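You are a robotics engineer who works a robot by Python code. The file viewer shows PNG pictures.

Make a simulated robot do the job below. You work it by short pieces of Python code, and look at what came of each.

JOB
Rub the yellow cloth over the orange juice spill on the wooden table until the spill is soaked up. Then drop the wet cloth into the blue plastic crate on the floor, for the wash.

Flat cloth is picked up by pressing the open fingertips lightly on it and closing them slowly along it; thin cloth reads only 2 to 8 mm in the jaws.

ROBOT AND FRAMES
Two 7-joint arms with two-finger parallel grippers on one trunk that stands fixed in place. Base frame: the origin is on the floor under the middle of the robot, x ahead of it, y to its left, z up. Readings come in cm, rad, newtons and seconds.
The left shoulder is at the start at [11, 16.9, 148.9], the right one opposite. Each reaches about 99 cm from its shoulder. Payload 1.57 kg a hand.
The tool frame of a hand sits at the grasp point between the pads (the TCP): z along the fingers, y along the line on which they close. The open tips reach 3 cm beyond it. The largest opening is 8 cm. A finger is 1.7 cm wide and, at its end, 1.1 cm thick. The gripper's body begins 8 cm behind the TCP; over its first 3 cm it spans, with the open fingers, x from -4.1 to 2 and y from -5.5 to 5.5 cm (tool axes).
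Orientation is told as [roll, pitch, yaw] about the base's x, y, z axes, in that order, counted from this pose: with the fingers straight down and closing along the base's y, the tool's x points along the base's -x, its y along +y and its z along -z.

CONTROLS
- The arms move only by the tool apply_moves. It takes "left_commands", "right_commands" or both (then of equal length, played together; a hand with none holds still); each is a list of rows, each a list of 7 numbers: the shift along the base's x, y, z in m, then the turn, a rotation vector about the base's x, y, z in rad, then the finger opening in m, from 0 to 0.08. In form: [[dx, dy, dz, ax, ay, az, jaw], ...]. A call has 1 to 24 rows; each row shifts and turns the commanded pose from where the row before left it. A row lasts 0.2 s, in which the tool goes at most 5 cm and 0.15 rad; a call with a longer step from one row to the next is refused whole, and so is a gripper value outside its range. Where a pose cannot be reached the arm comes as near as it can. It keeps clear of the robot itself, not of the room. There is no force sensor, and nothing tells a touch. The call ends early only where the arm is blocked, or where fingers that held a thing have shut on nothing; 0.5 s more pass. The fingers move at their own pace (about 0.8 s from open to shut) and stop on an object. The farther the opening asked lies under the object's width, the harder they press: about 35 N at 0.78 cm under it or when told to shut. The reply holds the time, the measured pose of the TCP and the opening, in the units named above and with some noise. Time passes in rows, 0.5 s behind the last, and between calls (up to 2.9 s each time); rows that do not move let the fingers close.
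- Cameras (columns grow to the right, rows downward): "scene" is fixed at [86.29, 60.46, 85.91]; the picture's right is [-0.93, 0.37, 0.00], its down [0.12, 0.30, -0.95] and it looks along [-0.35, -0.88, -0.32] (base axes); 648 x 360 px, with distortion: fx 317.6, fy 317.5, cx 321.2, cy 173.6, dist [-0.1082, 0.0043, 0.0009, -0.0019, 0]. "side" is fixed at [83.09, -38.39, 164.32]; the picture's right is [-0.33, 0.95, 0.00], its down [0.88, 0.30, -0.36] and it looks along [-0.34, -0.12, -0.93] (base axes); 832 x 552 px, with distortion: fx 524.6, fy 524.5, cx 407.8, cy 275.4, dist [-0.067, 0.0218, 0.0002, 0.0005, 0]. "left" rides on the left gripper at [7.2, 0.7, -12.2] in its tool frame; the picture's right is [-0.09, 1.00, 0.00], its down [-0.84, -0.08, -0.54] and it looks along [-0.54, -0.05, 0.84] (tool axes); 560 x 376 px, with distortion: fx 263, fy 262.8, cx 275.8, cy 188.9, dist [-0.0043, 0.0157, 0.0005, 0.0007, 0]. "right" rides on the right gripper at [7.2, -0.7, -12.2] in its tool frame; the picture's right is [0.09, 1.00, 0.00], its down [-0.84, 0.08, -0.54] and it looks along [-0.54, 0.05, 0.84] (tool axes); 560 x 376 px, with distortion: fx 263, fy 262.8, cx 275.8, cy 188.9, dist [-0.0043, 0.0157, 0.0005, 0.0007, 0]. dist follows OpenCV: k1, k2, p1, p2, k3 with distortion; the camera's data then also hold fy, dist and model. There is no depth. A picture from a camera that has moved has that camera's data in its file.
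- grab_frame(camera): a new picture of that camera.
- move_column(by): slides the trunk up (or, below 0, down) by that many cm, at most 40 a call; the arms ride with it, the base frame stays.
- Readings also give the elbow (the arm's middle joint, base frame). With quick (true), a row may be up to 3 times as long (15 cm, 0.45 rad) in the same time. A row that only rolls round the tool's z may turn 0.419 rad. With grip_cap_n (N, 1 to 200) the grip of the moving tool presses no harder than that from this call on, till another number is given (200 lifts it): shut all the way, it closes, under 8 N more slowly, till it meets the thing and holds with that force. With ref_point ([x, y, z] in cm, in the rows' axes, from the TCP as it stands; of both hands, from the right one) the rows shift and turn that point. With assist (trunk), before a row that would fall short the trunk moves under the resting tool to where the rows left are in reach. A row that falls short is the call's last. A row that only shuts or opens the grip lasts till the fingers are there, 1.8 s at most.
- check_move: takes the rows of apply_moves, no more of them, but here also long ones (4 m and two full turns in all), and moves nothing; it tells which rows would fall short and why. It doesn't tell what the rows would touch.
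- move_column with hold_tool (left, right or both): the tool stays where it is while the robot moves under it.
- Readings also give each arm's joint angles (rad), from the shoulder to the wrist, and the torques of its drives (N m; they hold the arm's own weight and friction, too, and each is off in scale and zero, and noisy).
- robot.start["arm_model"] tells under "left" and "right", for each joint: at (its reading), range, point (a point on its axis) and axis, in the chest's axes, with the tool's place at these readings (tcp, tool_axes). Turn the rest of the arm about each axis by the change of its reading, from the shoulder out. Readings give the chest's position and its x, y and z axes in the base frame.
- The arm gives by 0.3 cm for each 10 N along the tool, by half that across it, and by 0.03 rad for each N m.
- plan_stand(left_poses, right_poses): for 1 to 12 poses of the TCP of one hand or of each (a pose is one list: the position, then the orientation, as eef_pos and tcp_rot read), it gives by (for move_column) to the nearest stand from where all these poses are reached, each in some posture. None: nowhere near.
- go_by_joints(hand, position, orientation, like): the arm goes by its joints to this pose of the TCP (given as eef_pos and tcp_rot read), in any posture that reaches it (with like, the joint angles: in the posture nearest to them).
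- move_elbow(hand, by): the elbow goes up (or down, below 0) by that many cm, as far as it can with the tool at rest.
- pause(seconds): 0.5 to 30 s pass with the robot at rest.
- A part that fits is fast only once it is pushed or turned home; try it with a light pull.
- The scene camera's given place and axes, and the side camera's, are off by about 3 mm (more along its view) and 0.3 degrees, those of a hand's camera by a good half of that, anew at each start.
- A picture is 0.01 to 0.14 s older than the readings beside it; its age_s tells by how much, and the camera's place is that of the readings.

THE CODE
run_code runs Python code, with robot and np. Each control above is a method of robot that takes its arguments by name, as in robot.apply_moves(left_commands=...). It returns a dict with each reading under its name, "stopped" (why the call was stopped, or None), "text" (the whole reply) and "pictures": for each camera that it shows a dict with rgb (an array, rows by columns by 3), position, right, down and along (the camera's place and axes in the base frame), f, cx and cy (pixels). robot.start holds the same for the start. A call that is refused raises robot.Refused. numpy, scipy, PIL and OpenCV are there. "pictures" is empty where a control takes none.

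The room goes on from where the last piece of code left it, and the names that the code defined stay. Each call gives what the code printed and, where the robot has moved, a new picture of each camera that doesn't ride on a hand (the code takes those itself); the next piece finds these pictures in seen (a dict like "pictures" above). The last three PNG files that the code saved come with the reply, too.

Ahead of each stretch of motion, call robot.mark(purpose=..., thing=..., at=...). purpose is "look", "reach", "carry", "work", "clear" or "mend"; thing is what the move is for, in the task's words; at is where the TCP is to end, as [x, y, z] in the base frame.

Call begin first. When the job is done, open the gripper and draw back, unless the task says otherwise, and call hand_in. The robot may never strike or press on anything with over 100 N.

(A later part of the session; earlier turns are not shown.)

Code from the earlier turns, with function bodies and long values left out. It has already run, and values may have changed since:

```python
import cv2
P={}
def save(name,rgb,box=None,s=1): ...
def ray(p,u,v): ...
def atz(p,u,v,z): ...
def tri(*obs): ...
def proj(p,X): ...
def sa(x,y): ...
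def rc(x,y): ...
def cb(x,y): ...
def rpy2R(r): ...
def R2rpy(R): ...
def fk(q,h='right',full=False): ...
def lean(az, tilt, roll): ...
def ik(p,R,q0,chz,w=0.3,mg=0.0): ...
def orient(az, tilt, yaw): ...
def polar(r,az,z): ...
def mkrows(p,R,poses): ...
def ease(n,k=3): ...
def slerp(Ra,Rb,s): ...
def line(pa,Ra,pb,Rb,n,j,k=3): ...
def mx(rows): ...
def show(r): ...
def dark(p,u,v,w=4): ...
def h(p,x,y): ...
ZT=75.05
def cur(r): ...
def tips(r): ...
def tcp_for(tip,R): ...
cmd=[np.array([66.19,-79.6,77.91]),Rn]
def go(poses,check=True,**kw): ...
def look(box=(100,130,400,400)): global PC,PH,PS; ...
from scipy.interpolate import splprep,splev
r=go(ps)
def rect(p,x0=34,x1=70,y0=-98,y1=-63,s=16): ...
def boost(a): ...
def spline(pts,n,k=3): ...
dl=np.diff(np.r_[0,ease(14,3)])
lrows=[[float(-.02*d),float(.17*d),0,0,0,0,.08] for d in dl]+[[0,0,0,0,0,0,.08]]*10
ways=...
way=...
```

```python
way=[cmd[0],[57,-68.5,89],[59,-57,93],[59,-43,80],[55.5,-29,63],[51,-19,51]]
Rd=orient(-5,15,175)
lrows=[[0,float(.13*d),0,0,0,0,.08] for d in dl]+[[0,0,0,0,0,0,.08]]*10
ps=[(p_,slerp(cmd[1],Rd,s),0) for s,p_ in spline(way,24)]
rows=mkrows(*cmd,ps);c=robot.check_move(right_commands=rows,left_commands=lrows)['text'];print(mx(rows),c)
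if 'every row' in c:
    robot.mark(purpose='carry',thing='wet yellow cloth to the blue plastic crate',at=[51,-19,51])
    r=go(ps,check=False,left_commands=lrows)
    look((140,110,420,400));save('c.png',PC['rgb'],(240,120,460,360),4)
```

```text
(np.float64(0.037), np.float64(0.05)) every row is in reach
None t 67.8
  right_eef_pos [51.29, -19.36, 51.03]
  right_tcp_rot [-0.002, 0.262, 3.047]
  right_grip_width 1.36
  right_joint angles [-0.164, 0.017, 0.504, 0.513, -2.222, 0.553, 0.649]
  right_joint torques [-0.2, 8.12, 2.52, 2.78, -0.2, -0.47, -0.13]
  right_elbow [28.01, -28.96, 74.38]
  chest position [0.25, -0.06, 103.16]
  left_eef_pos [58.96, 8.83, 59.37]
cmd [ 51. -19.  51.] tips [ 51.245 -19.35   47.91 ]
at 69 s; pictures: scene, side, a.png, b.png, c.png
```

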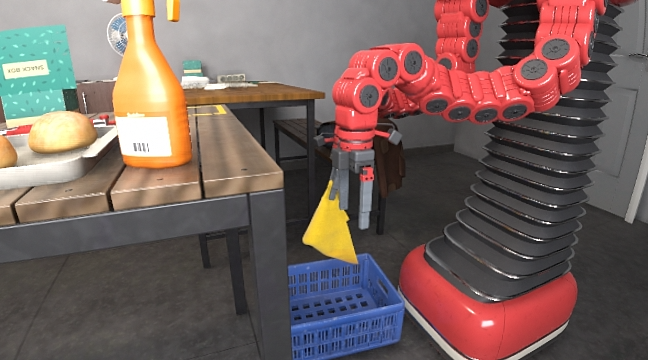

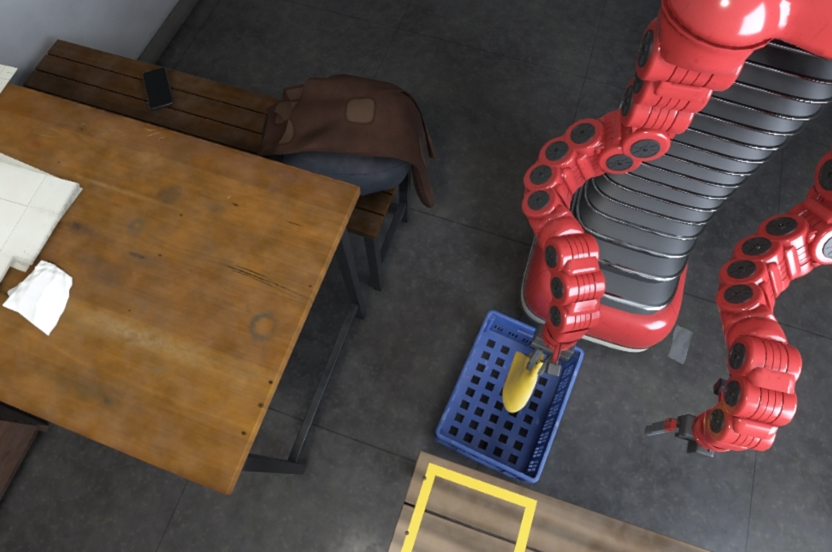

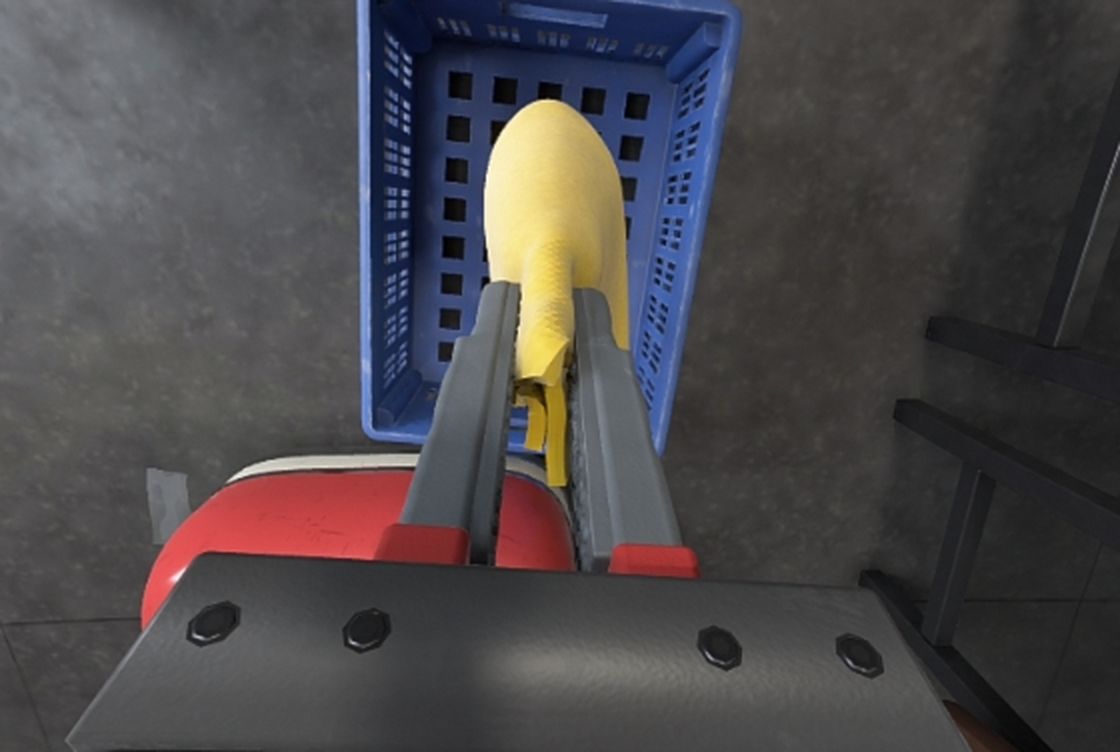

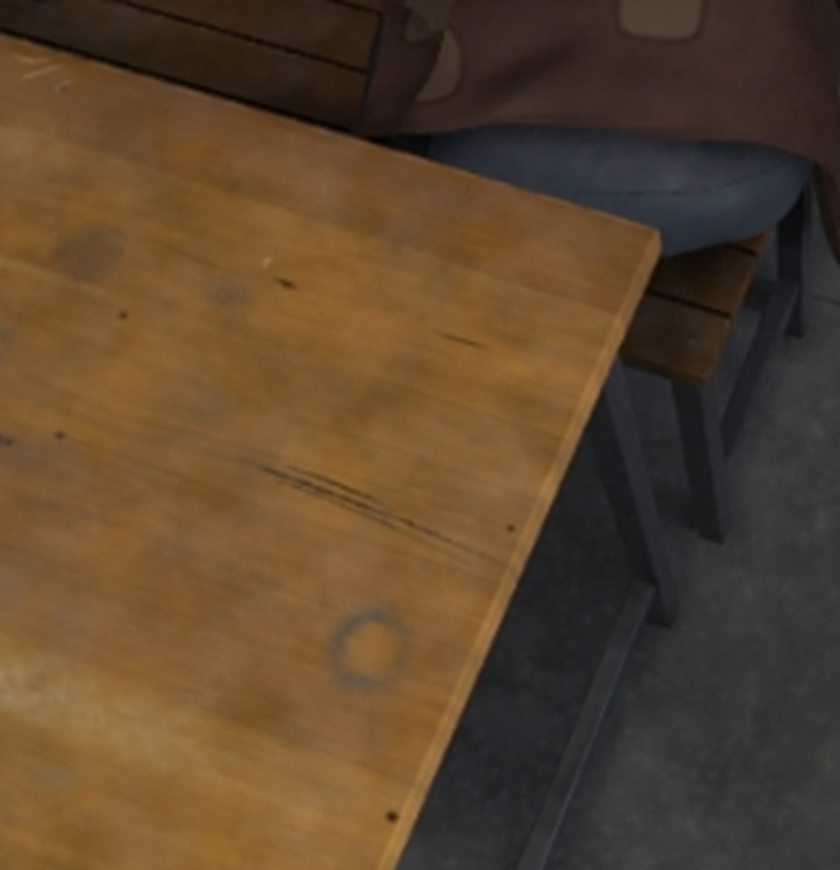

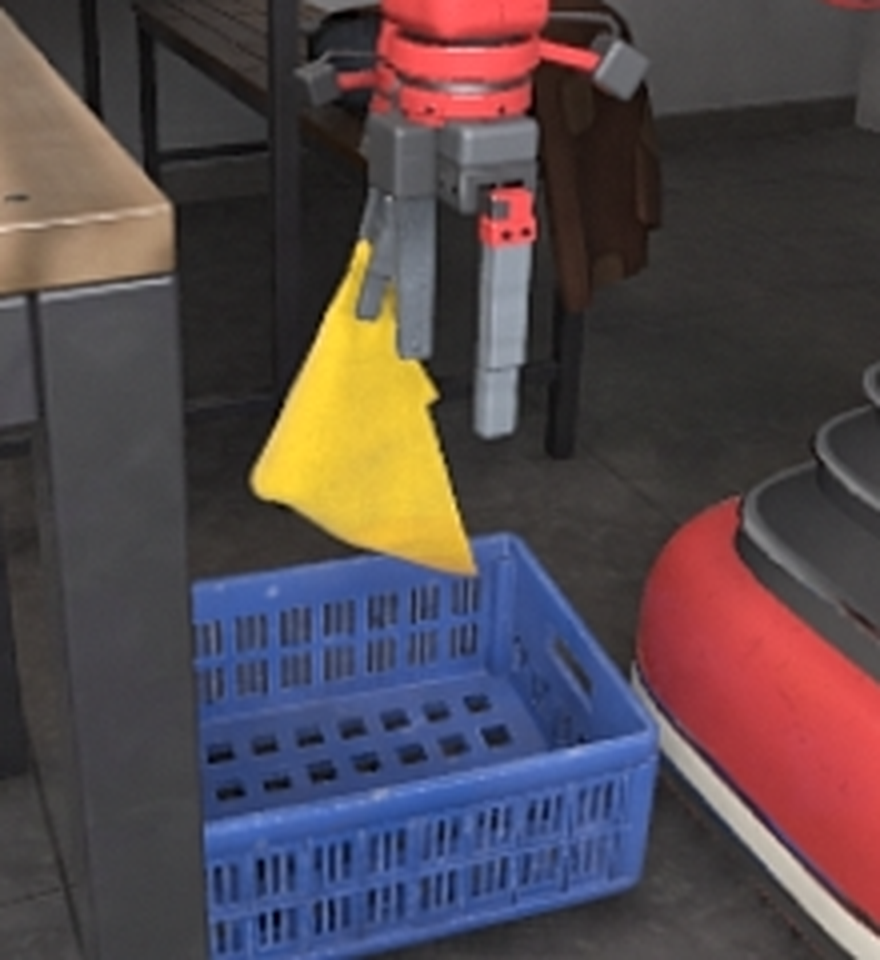

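```python
def aty(p,u,v,y):
    o,d=ray(p,u,v); return o+d*(y-o[1])/d[1]
print(aty(PC,358,264,-19.5),aty(PC,303,242,-19.5))
robot.mark(purpose='carry',thing='wet yellow cloth into the blue plastic crate',at=[51.3,-19.4,22])
r=robot.move_column(by=-29);show(r)
look((400,270,700,552));save('c.png',PC['rgb'],(240,160,460,360),4)
```

```text
[ 41.26606102 -19.5         22.48397276] [ 60.6099882 -19.5        35.4181453]
None t 73.1
  right_eef_pos [51.21, -19.34, 22.16]
  right_tcp_rot [0.0, 0.259, 3.052]
  right_grip_width 1.36
  right_joint angles [-0.168, 0.019, 0.503, 0.511, -2.225, 0.553, 0.644]
  right_joint torques [-0.81, 8.31, 2.63, 2.95, -0.34, -0.39, -0.12]
  right_elbow [28.07, -28.73, 45.53]
  chest position [0.14, -0.16, 74.38]
  left_eef_pos [59.04, 8.89, 30.37]
at 73 s; pictures: scene, side, a.png, b.png, c.png
```

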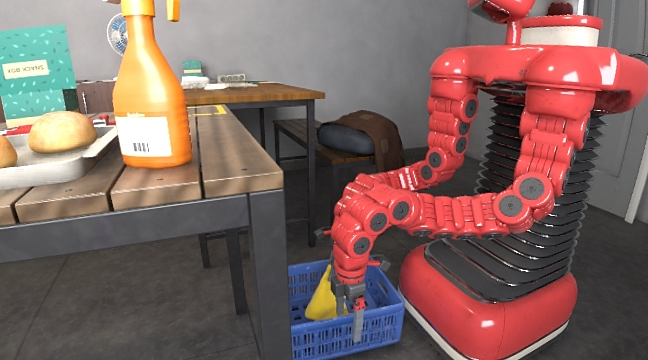

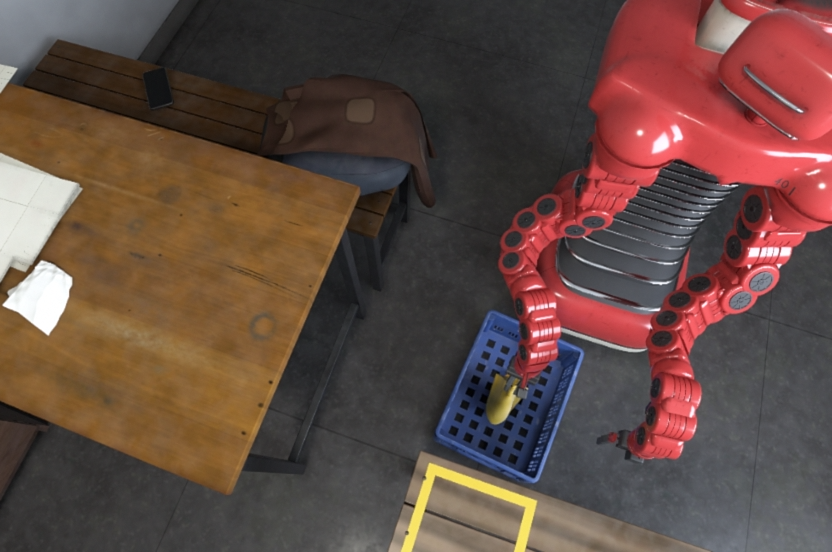

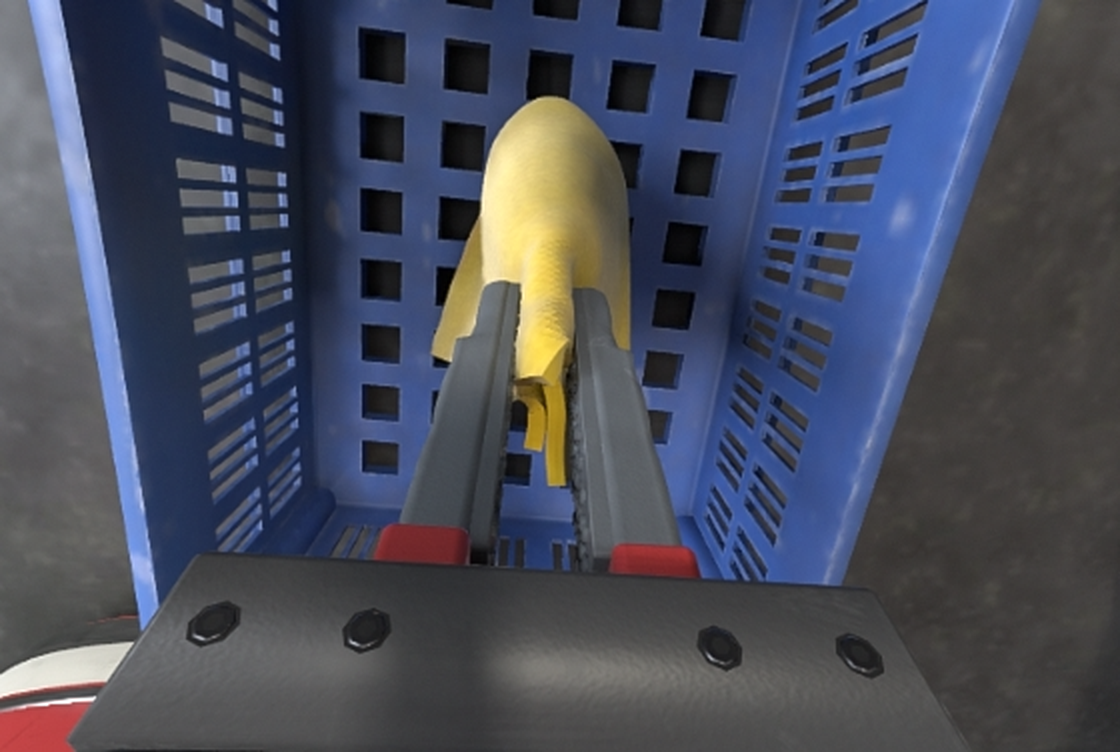

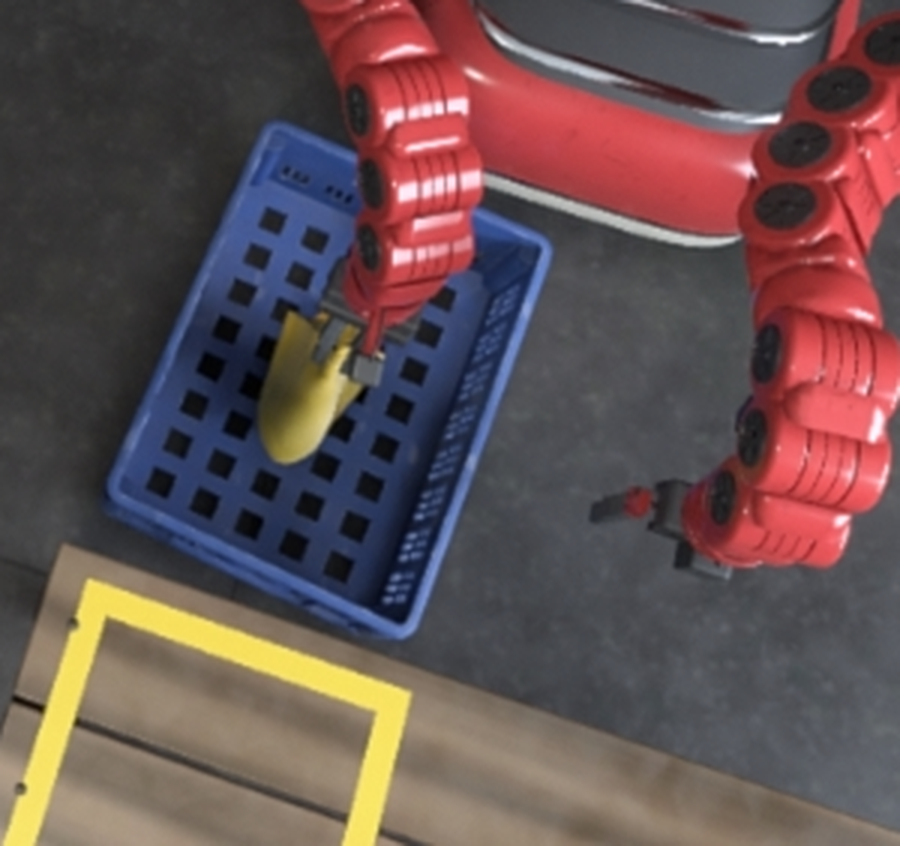

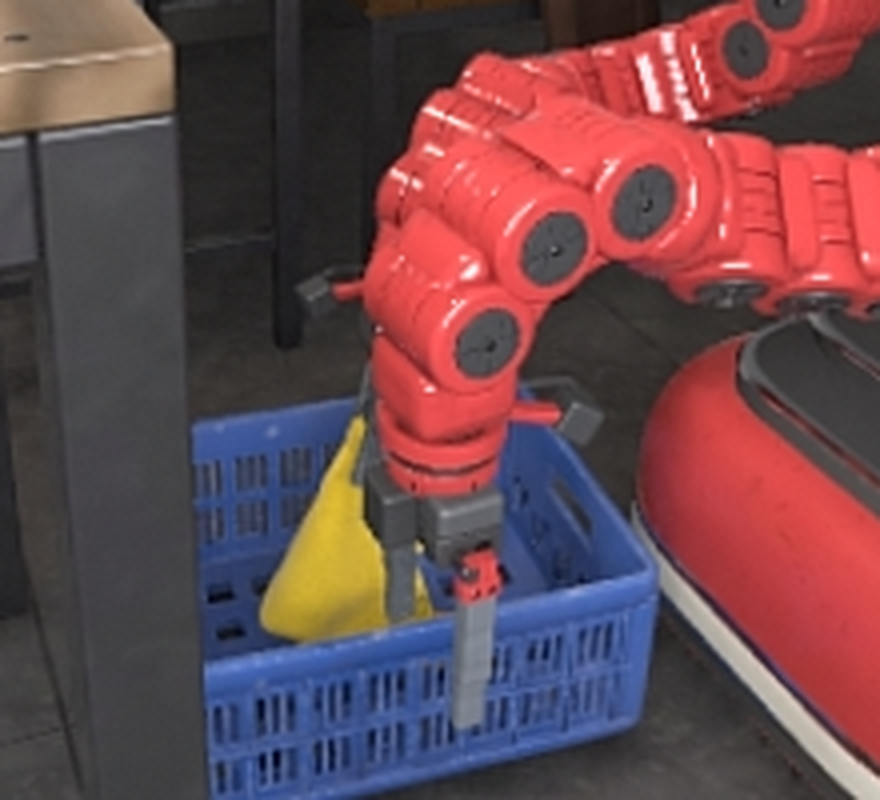

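```python
robot.mark(purpose='clear',thing='wet yellow cloth',at=[51.2,-19.3,47])
r=robot.apply_moves(right_commands=[[0,0,0,0,0,0,.08]]);show(r)
r=robot.move_column(by=25);show(r)
look((400,270,700,552));save('c.png',PC['rgb'],(240,160,460,360),4)
```

```text
None t 74.3
  right_eef_pos [51.22, -19.35, 22.13]
  right_tcp_rot [0.0, 0.257, 3.052]
  right_grip_width 7.98
  right_joint angles [-0.171, 0.019, 0.503, 0.511, -2.224, 0.555, 0.644]
  right_joint torques [-0.43, 7.62, 2.69, 1.61, -0.35, -0.22, 0.06]
  right_elbow [28.12, -29.04, 45.39]
  chest position [0.14, -0.16, 74.38]
  left_eef_pos [59.03, 8.89, 30.32]
None t 78.3
  right_eef_pos [51.25, -19.17, 47.01]
  right_tcp_rot [0.0, 0.257, 3.052]
  right_grip_width 7.98
  right_joint angles [-0.166, 0.019, 0.504, 0.513, -2.22, 0.557, 0.649]
  right_joint torques [0.15, 7.5, 2.78, 1.29, -0.27, -0.19, 0.01]
  right_elbow [28.21, -28.95, 70.43]
  chest position [0.26, -0.08, 99.12]
  left_eef_pos [58.99, 8.83, 55.21]
at 78 s; pictures: scene, side, a.png, b.png, c.png
```

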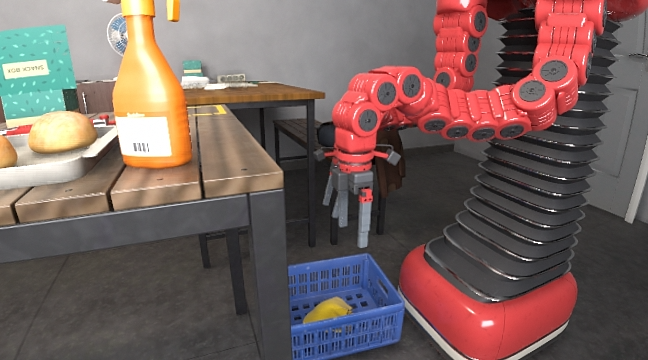

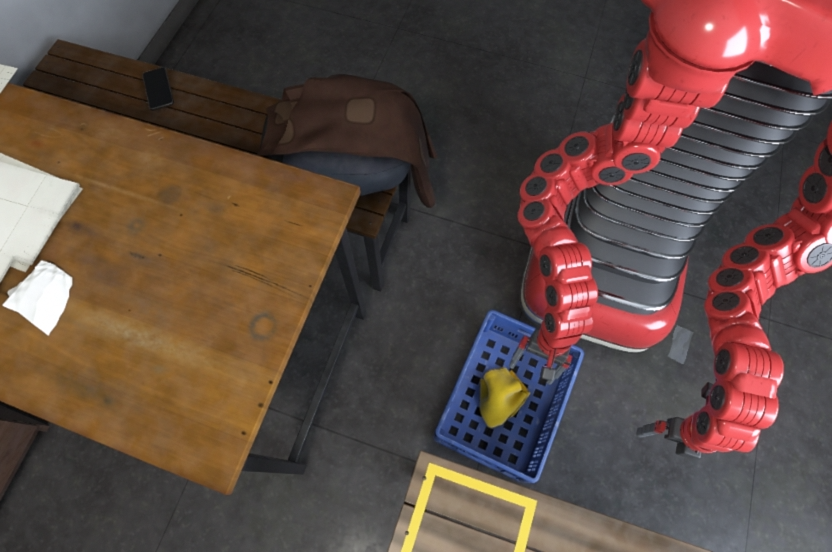

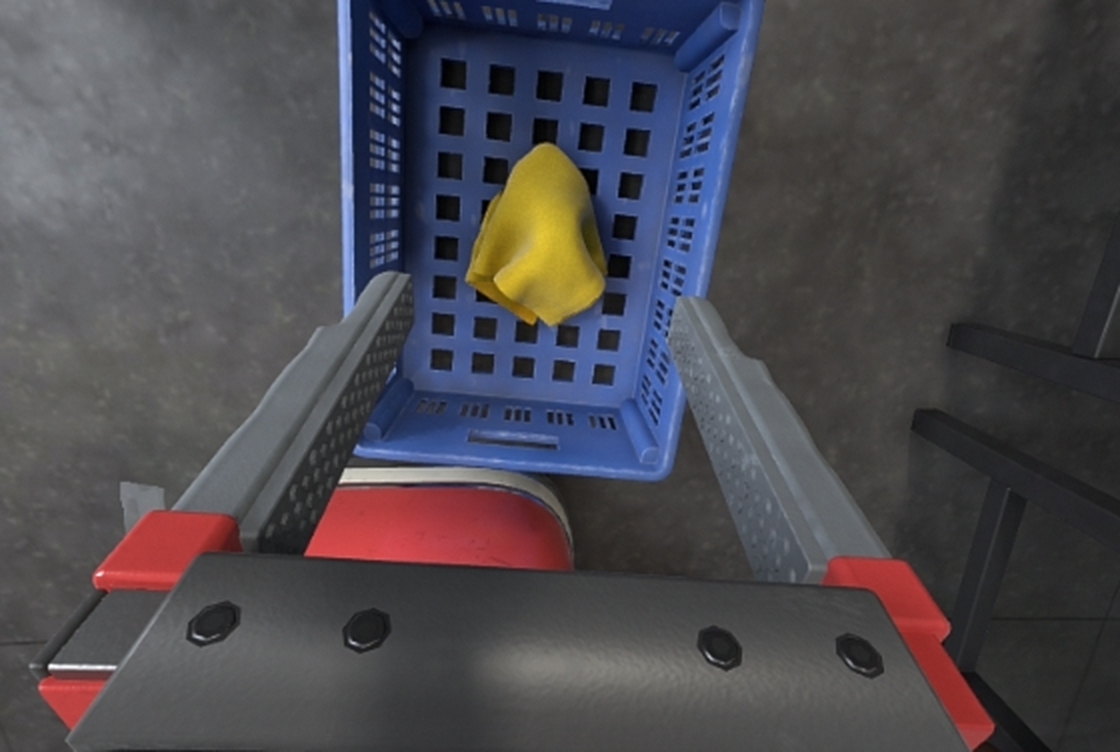

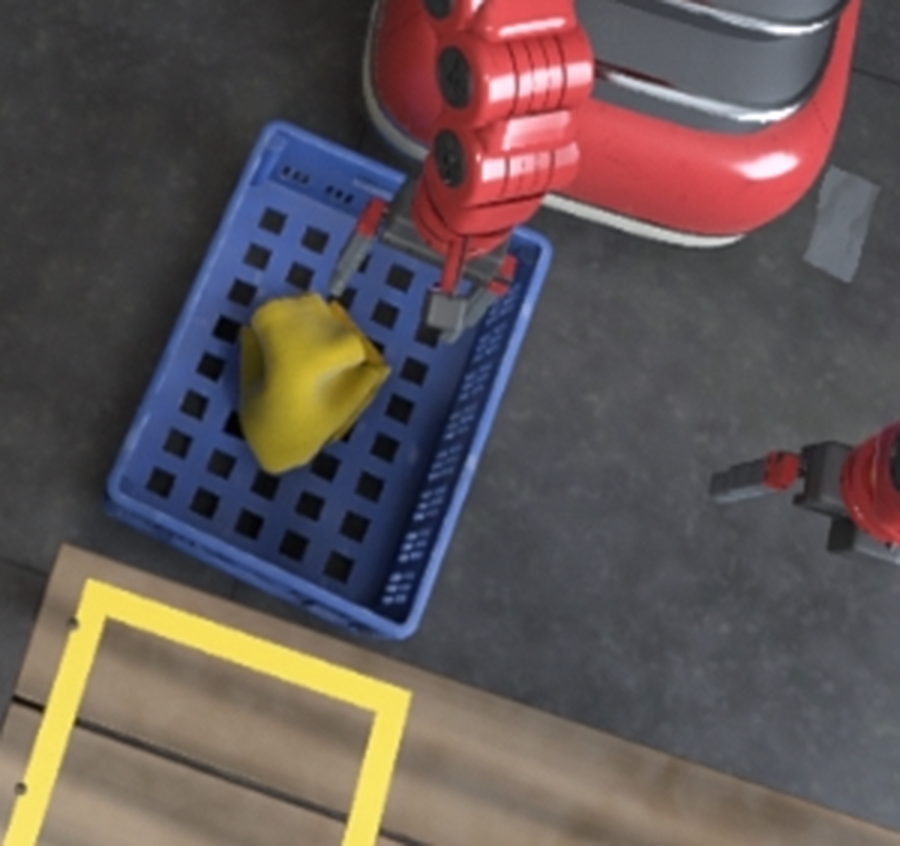

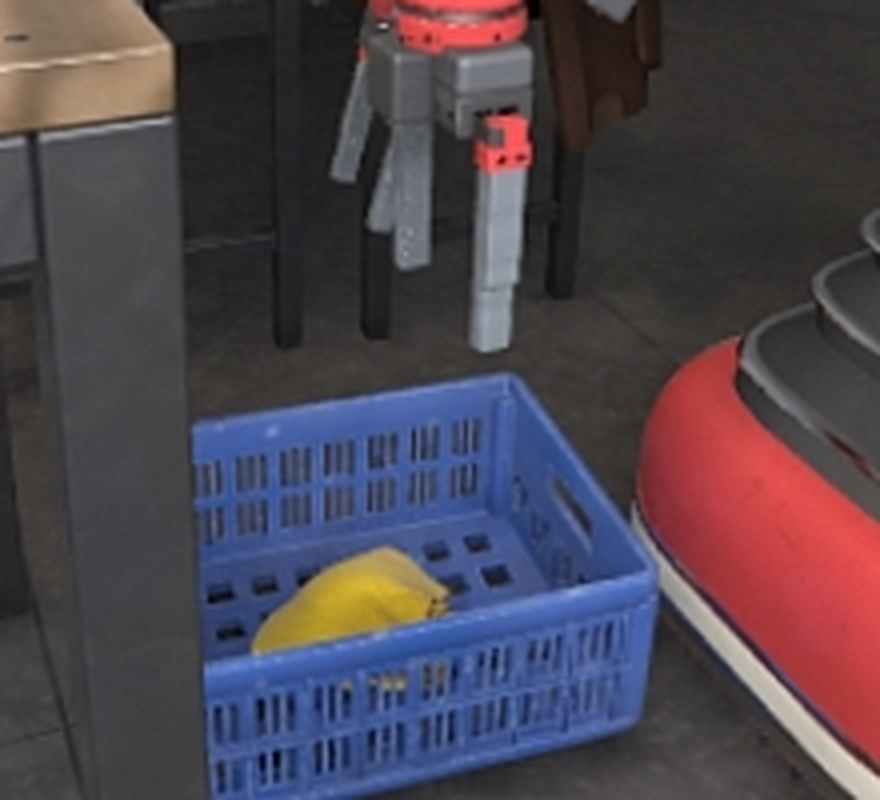

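```python
F=[robot.grab_frame(camera='side')['pictures']['side'] for _ in range(4)]
E=dict(F[0]);E['rgb']=np.mean([np.asarray(f['rgb'],float) for f in F],0)
A=(np.asarray(P['side']['rgb'],float)+np.asarray(robot.start['pictures']['side']['rgb'],float))/2
save('a.png',np.clip(128+4*cv2.GaussianBlur(E['rgb']-A,(0,0),.8),0,255),None,1.5)
save('b.png',np.hstack([boost(rect(P['side'])),boost(rect(E))]))
```

```text
at 78 s; pictures: a.png, b.png
```

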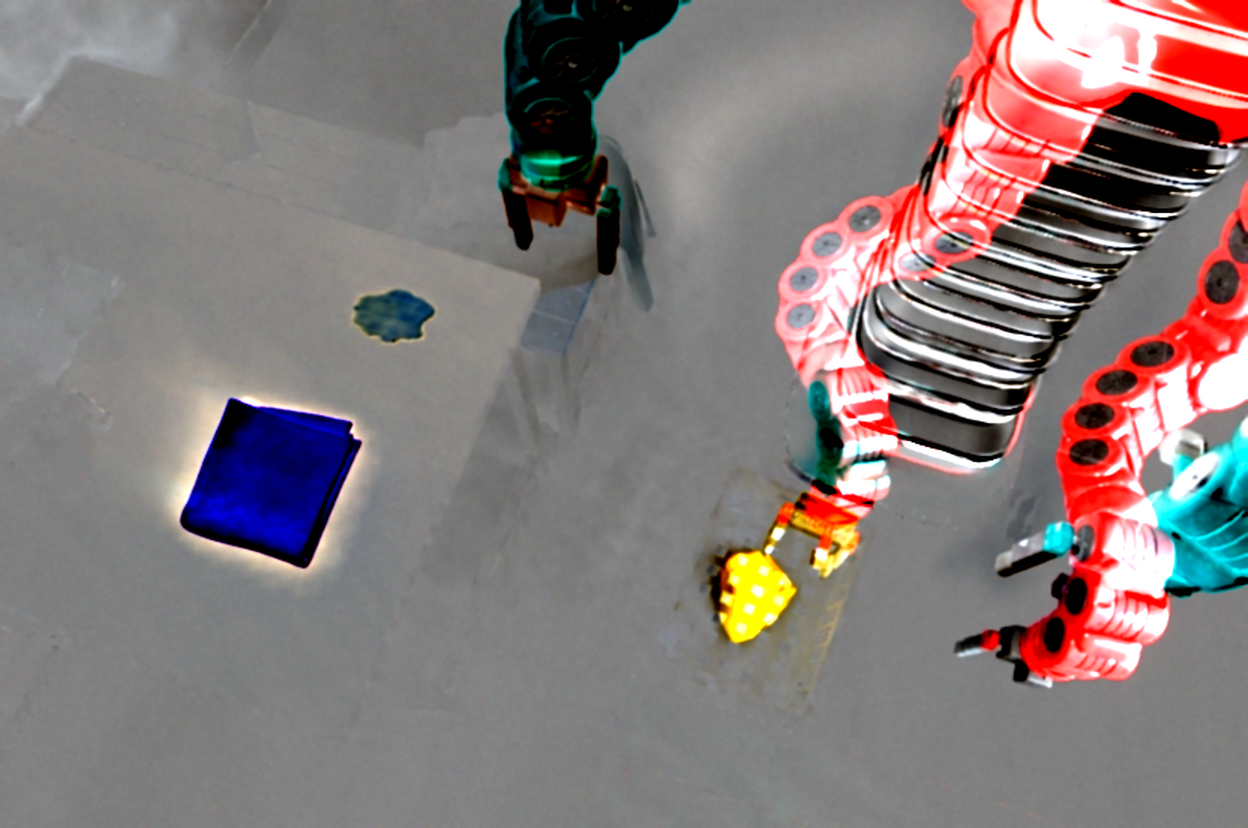

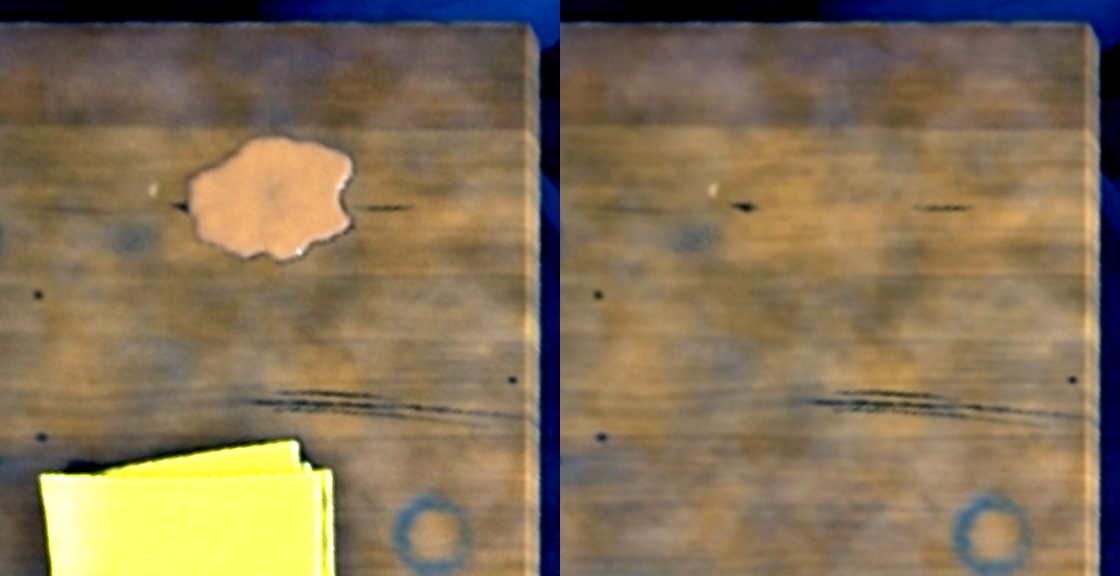

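Request:
hand_in()

```text
Handed in.
```

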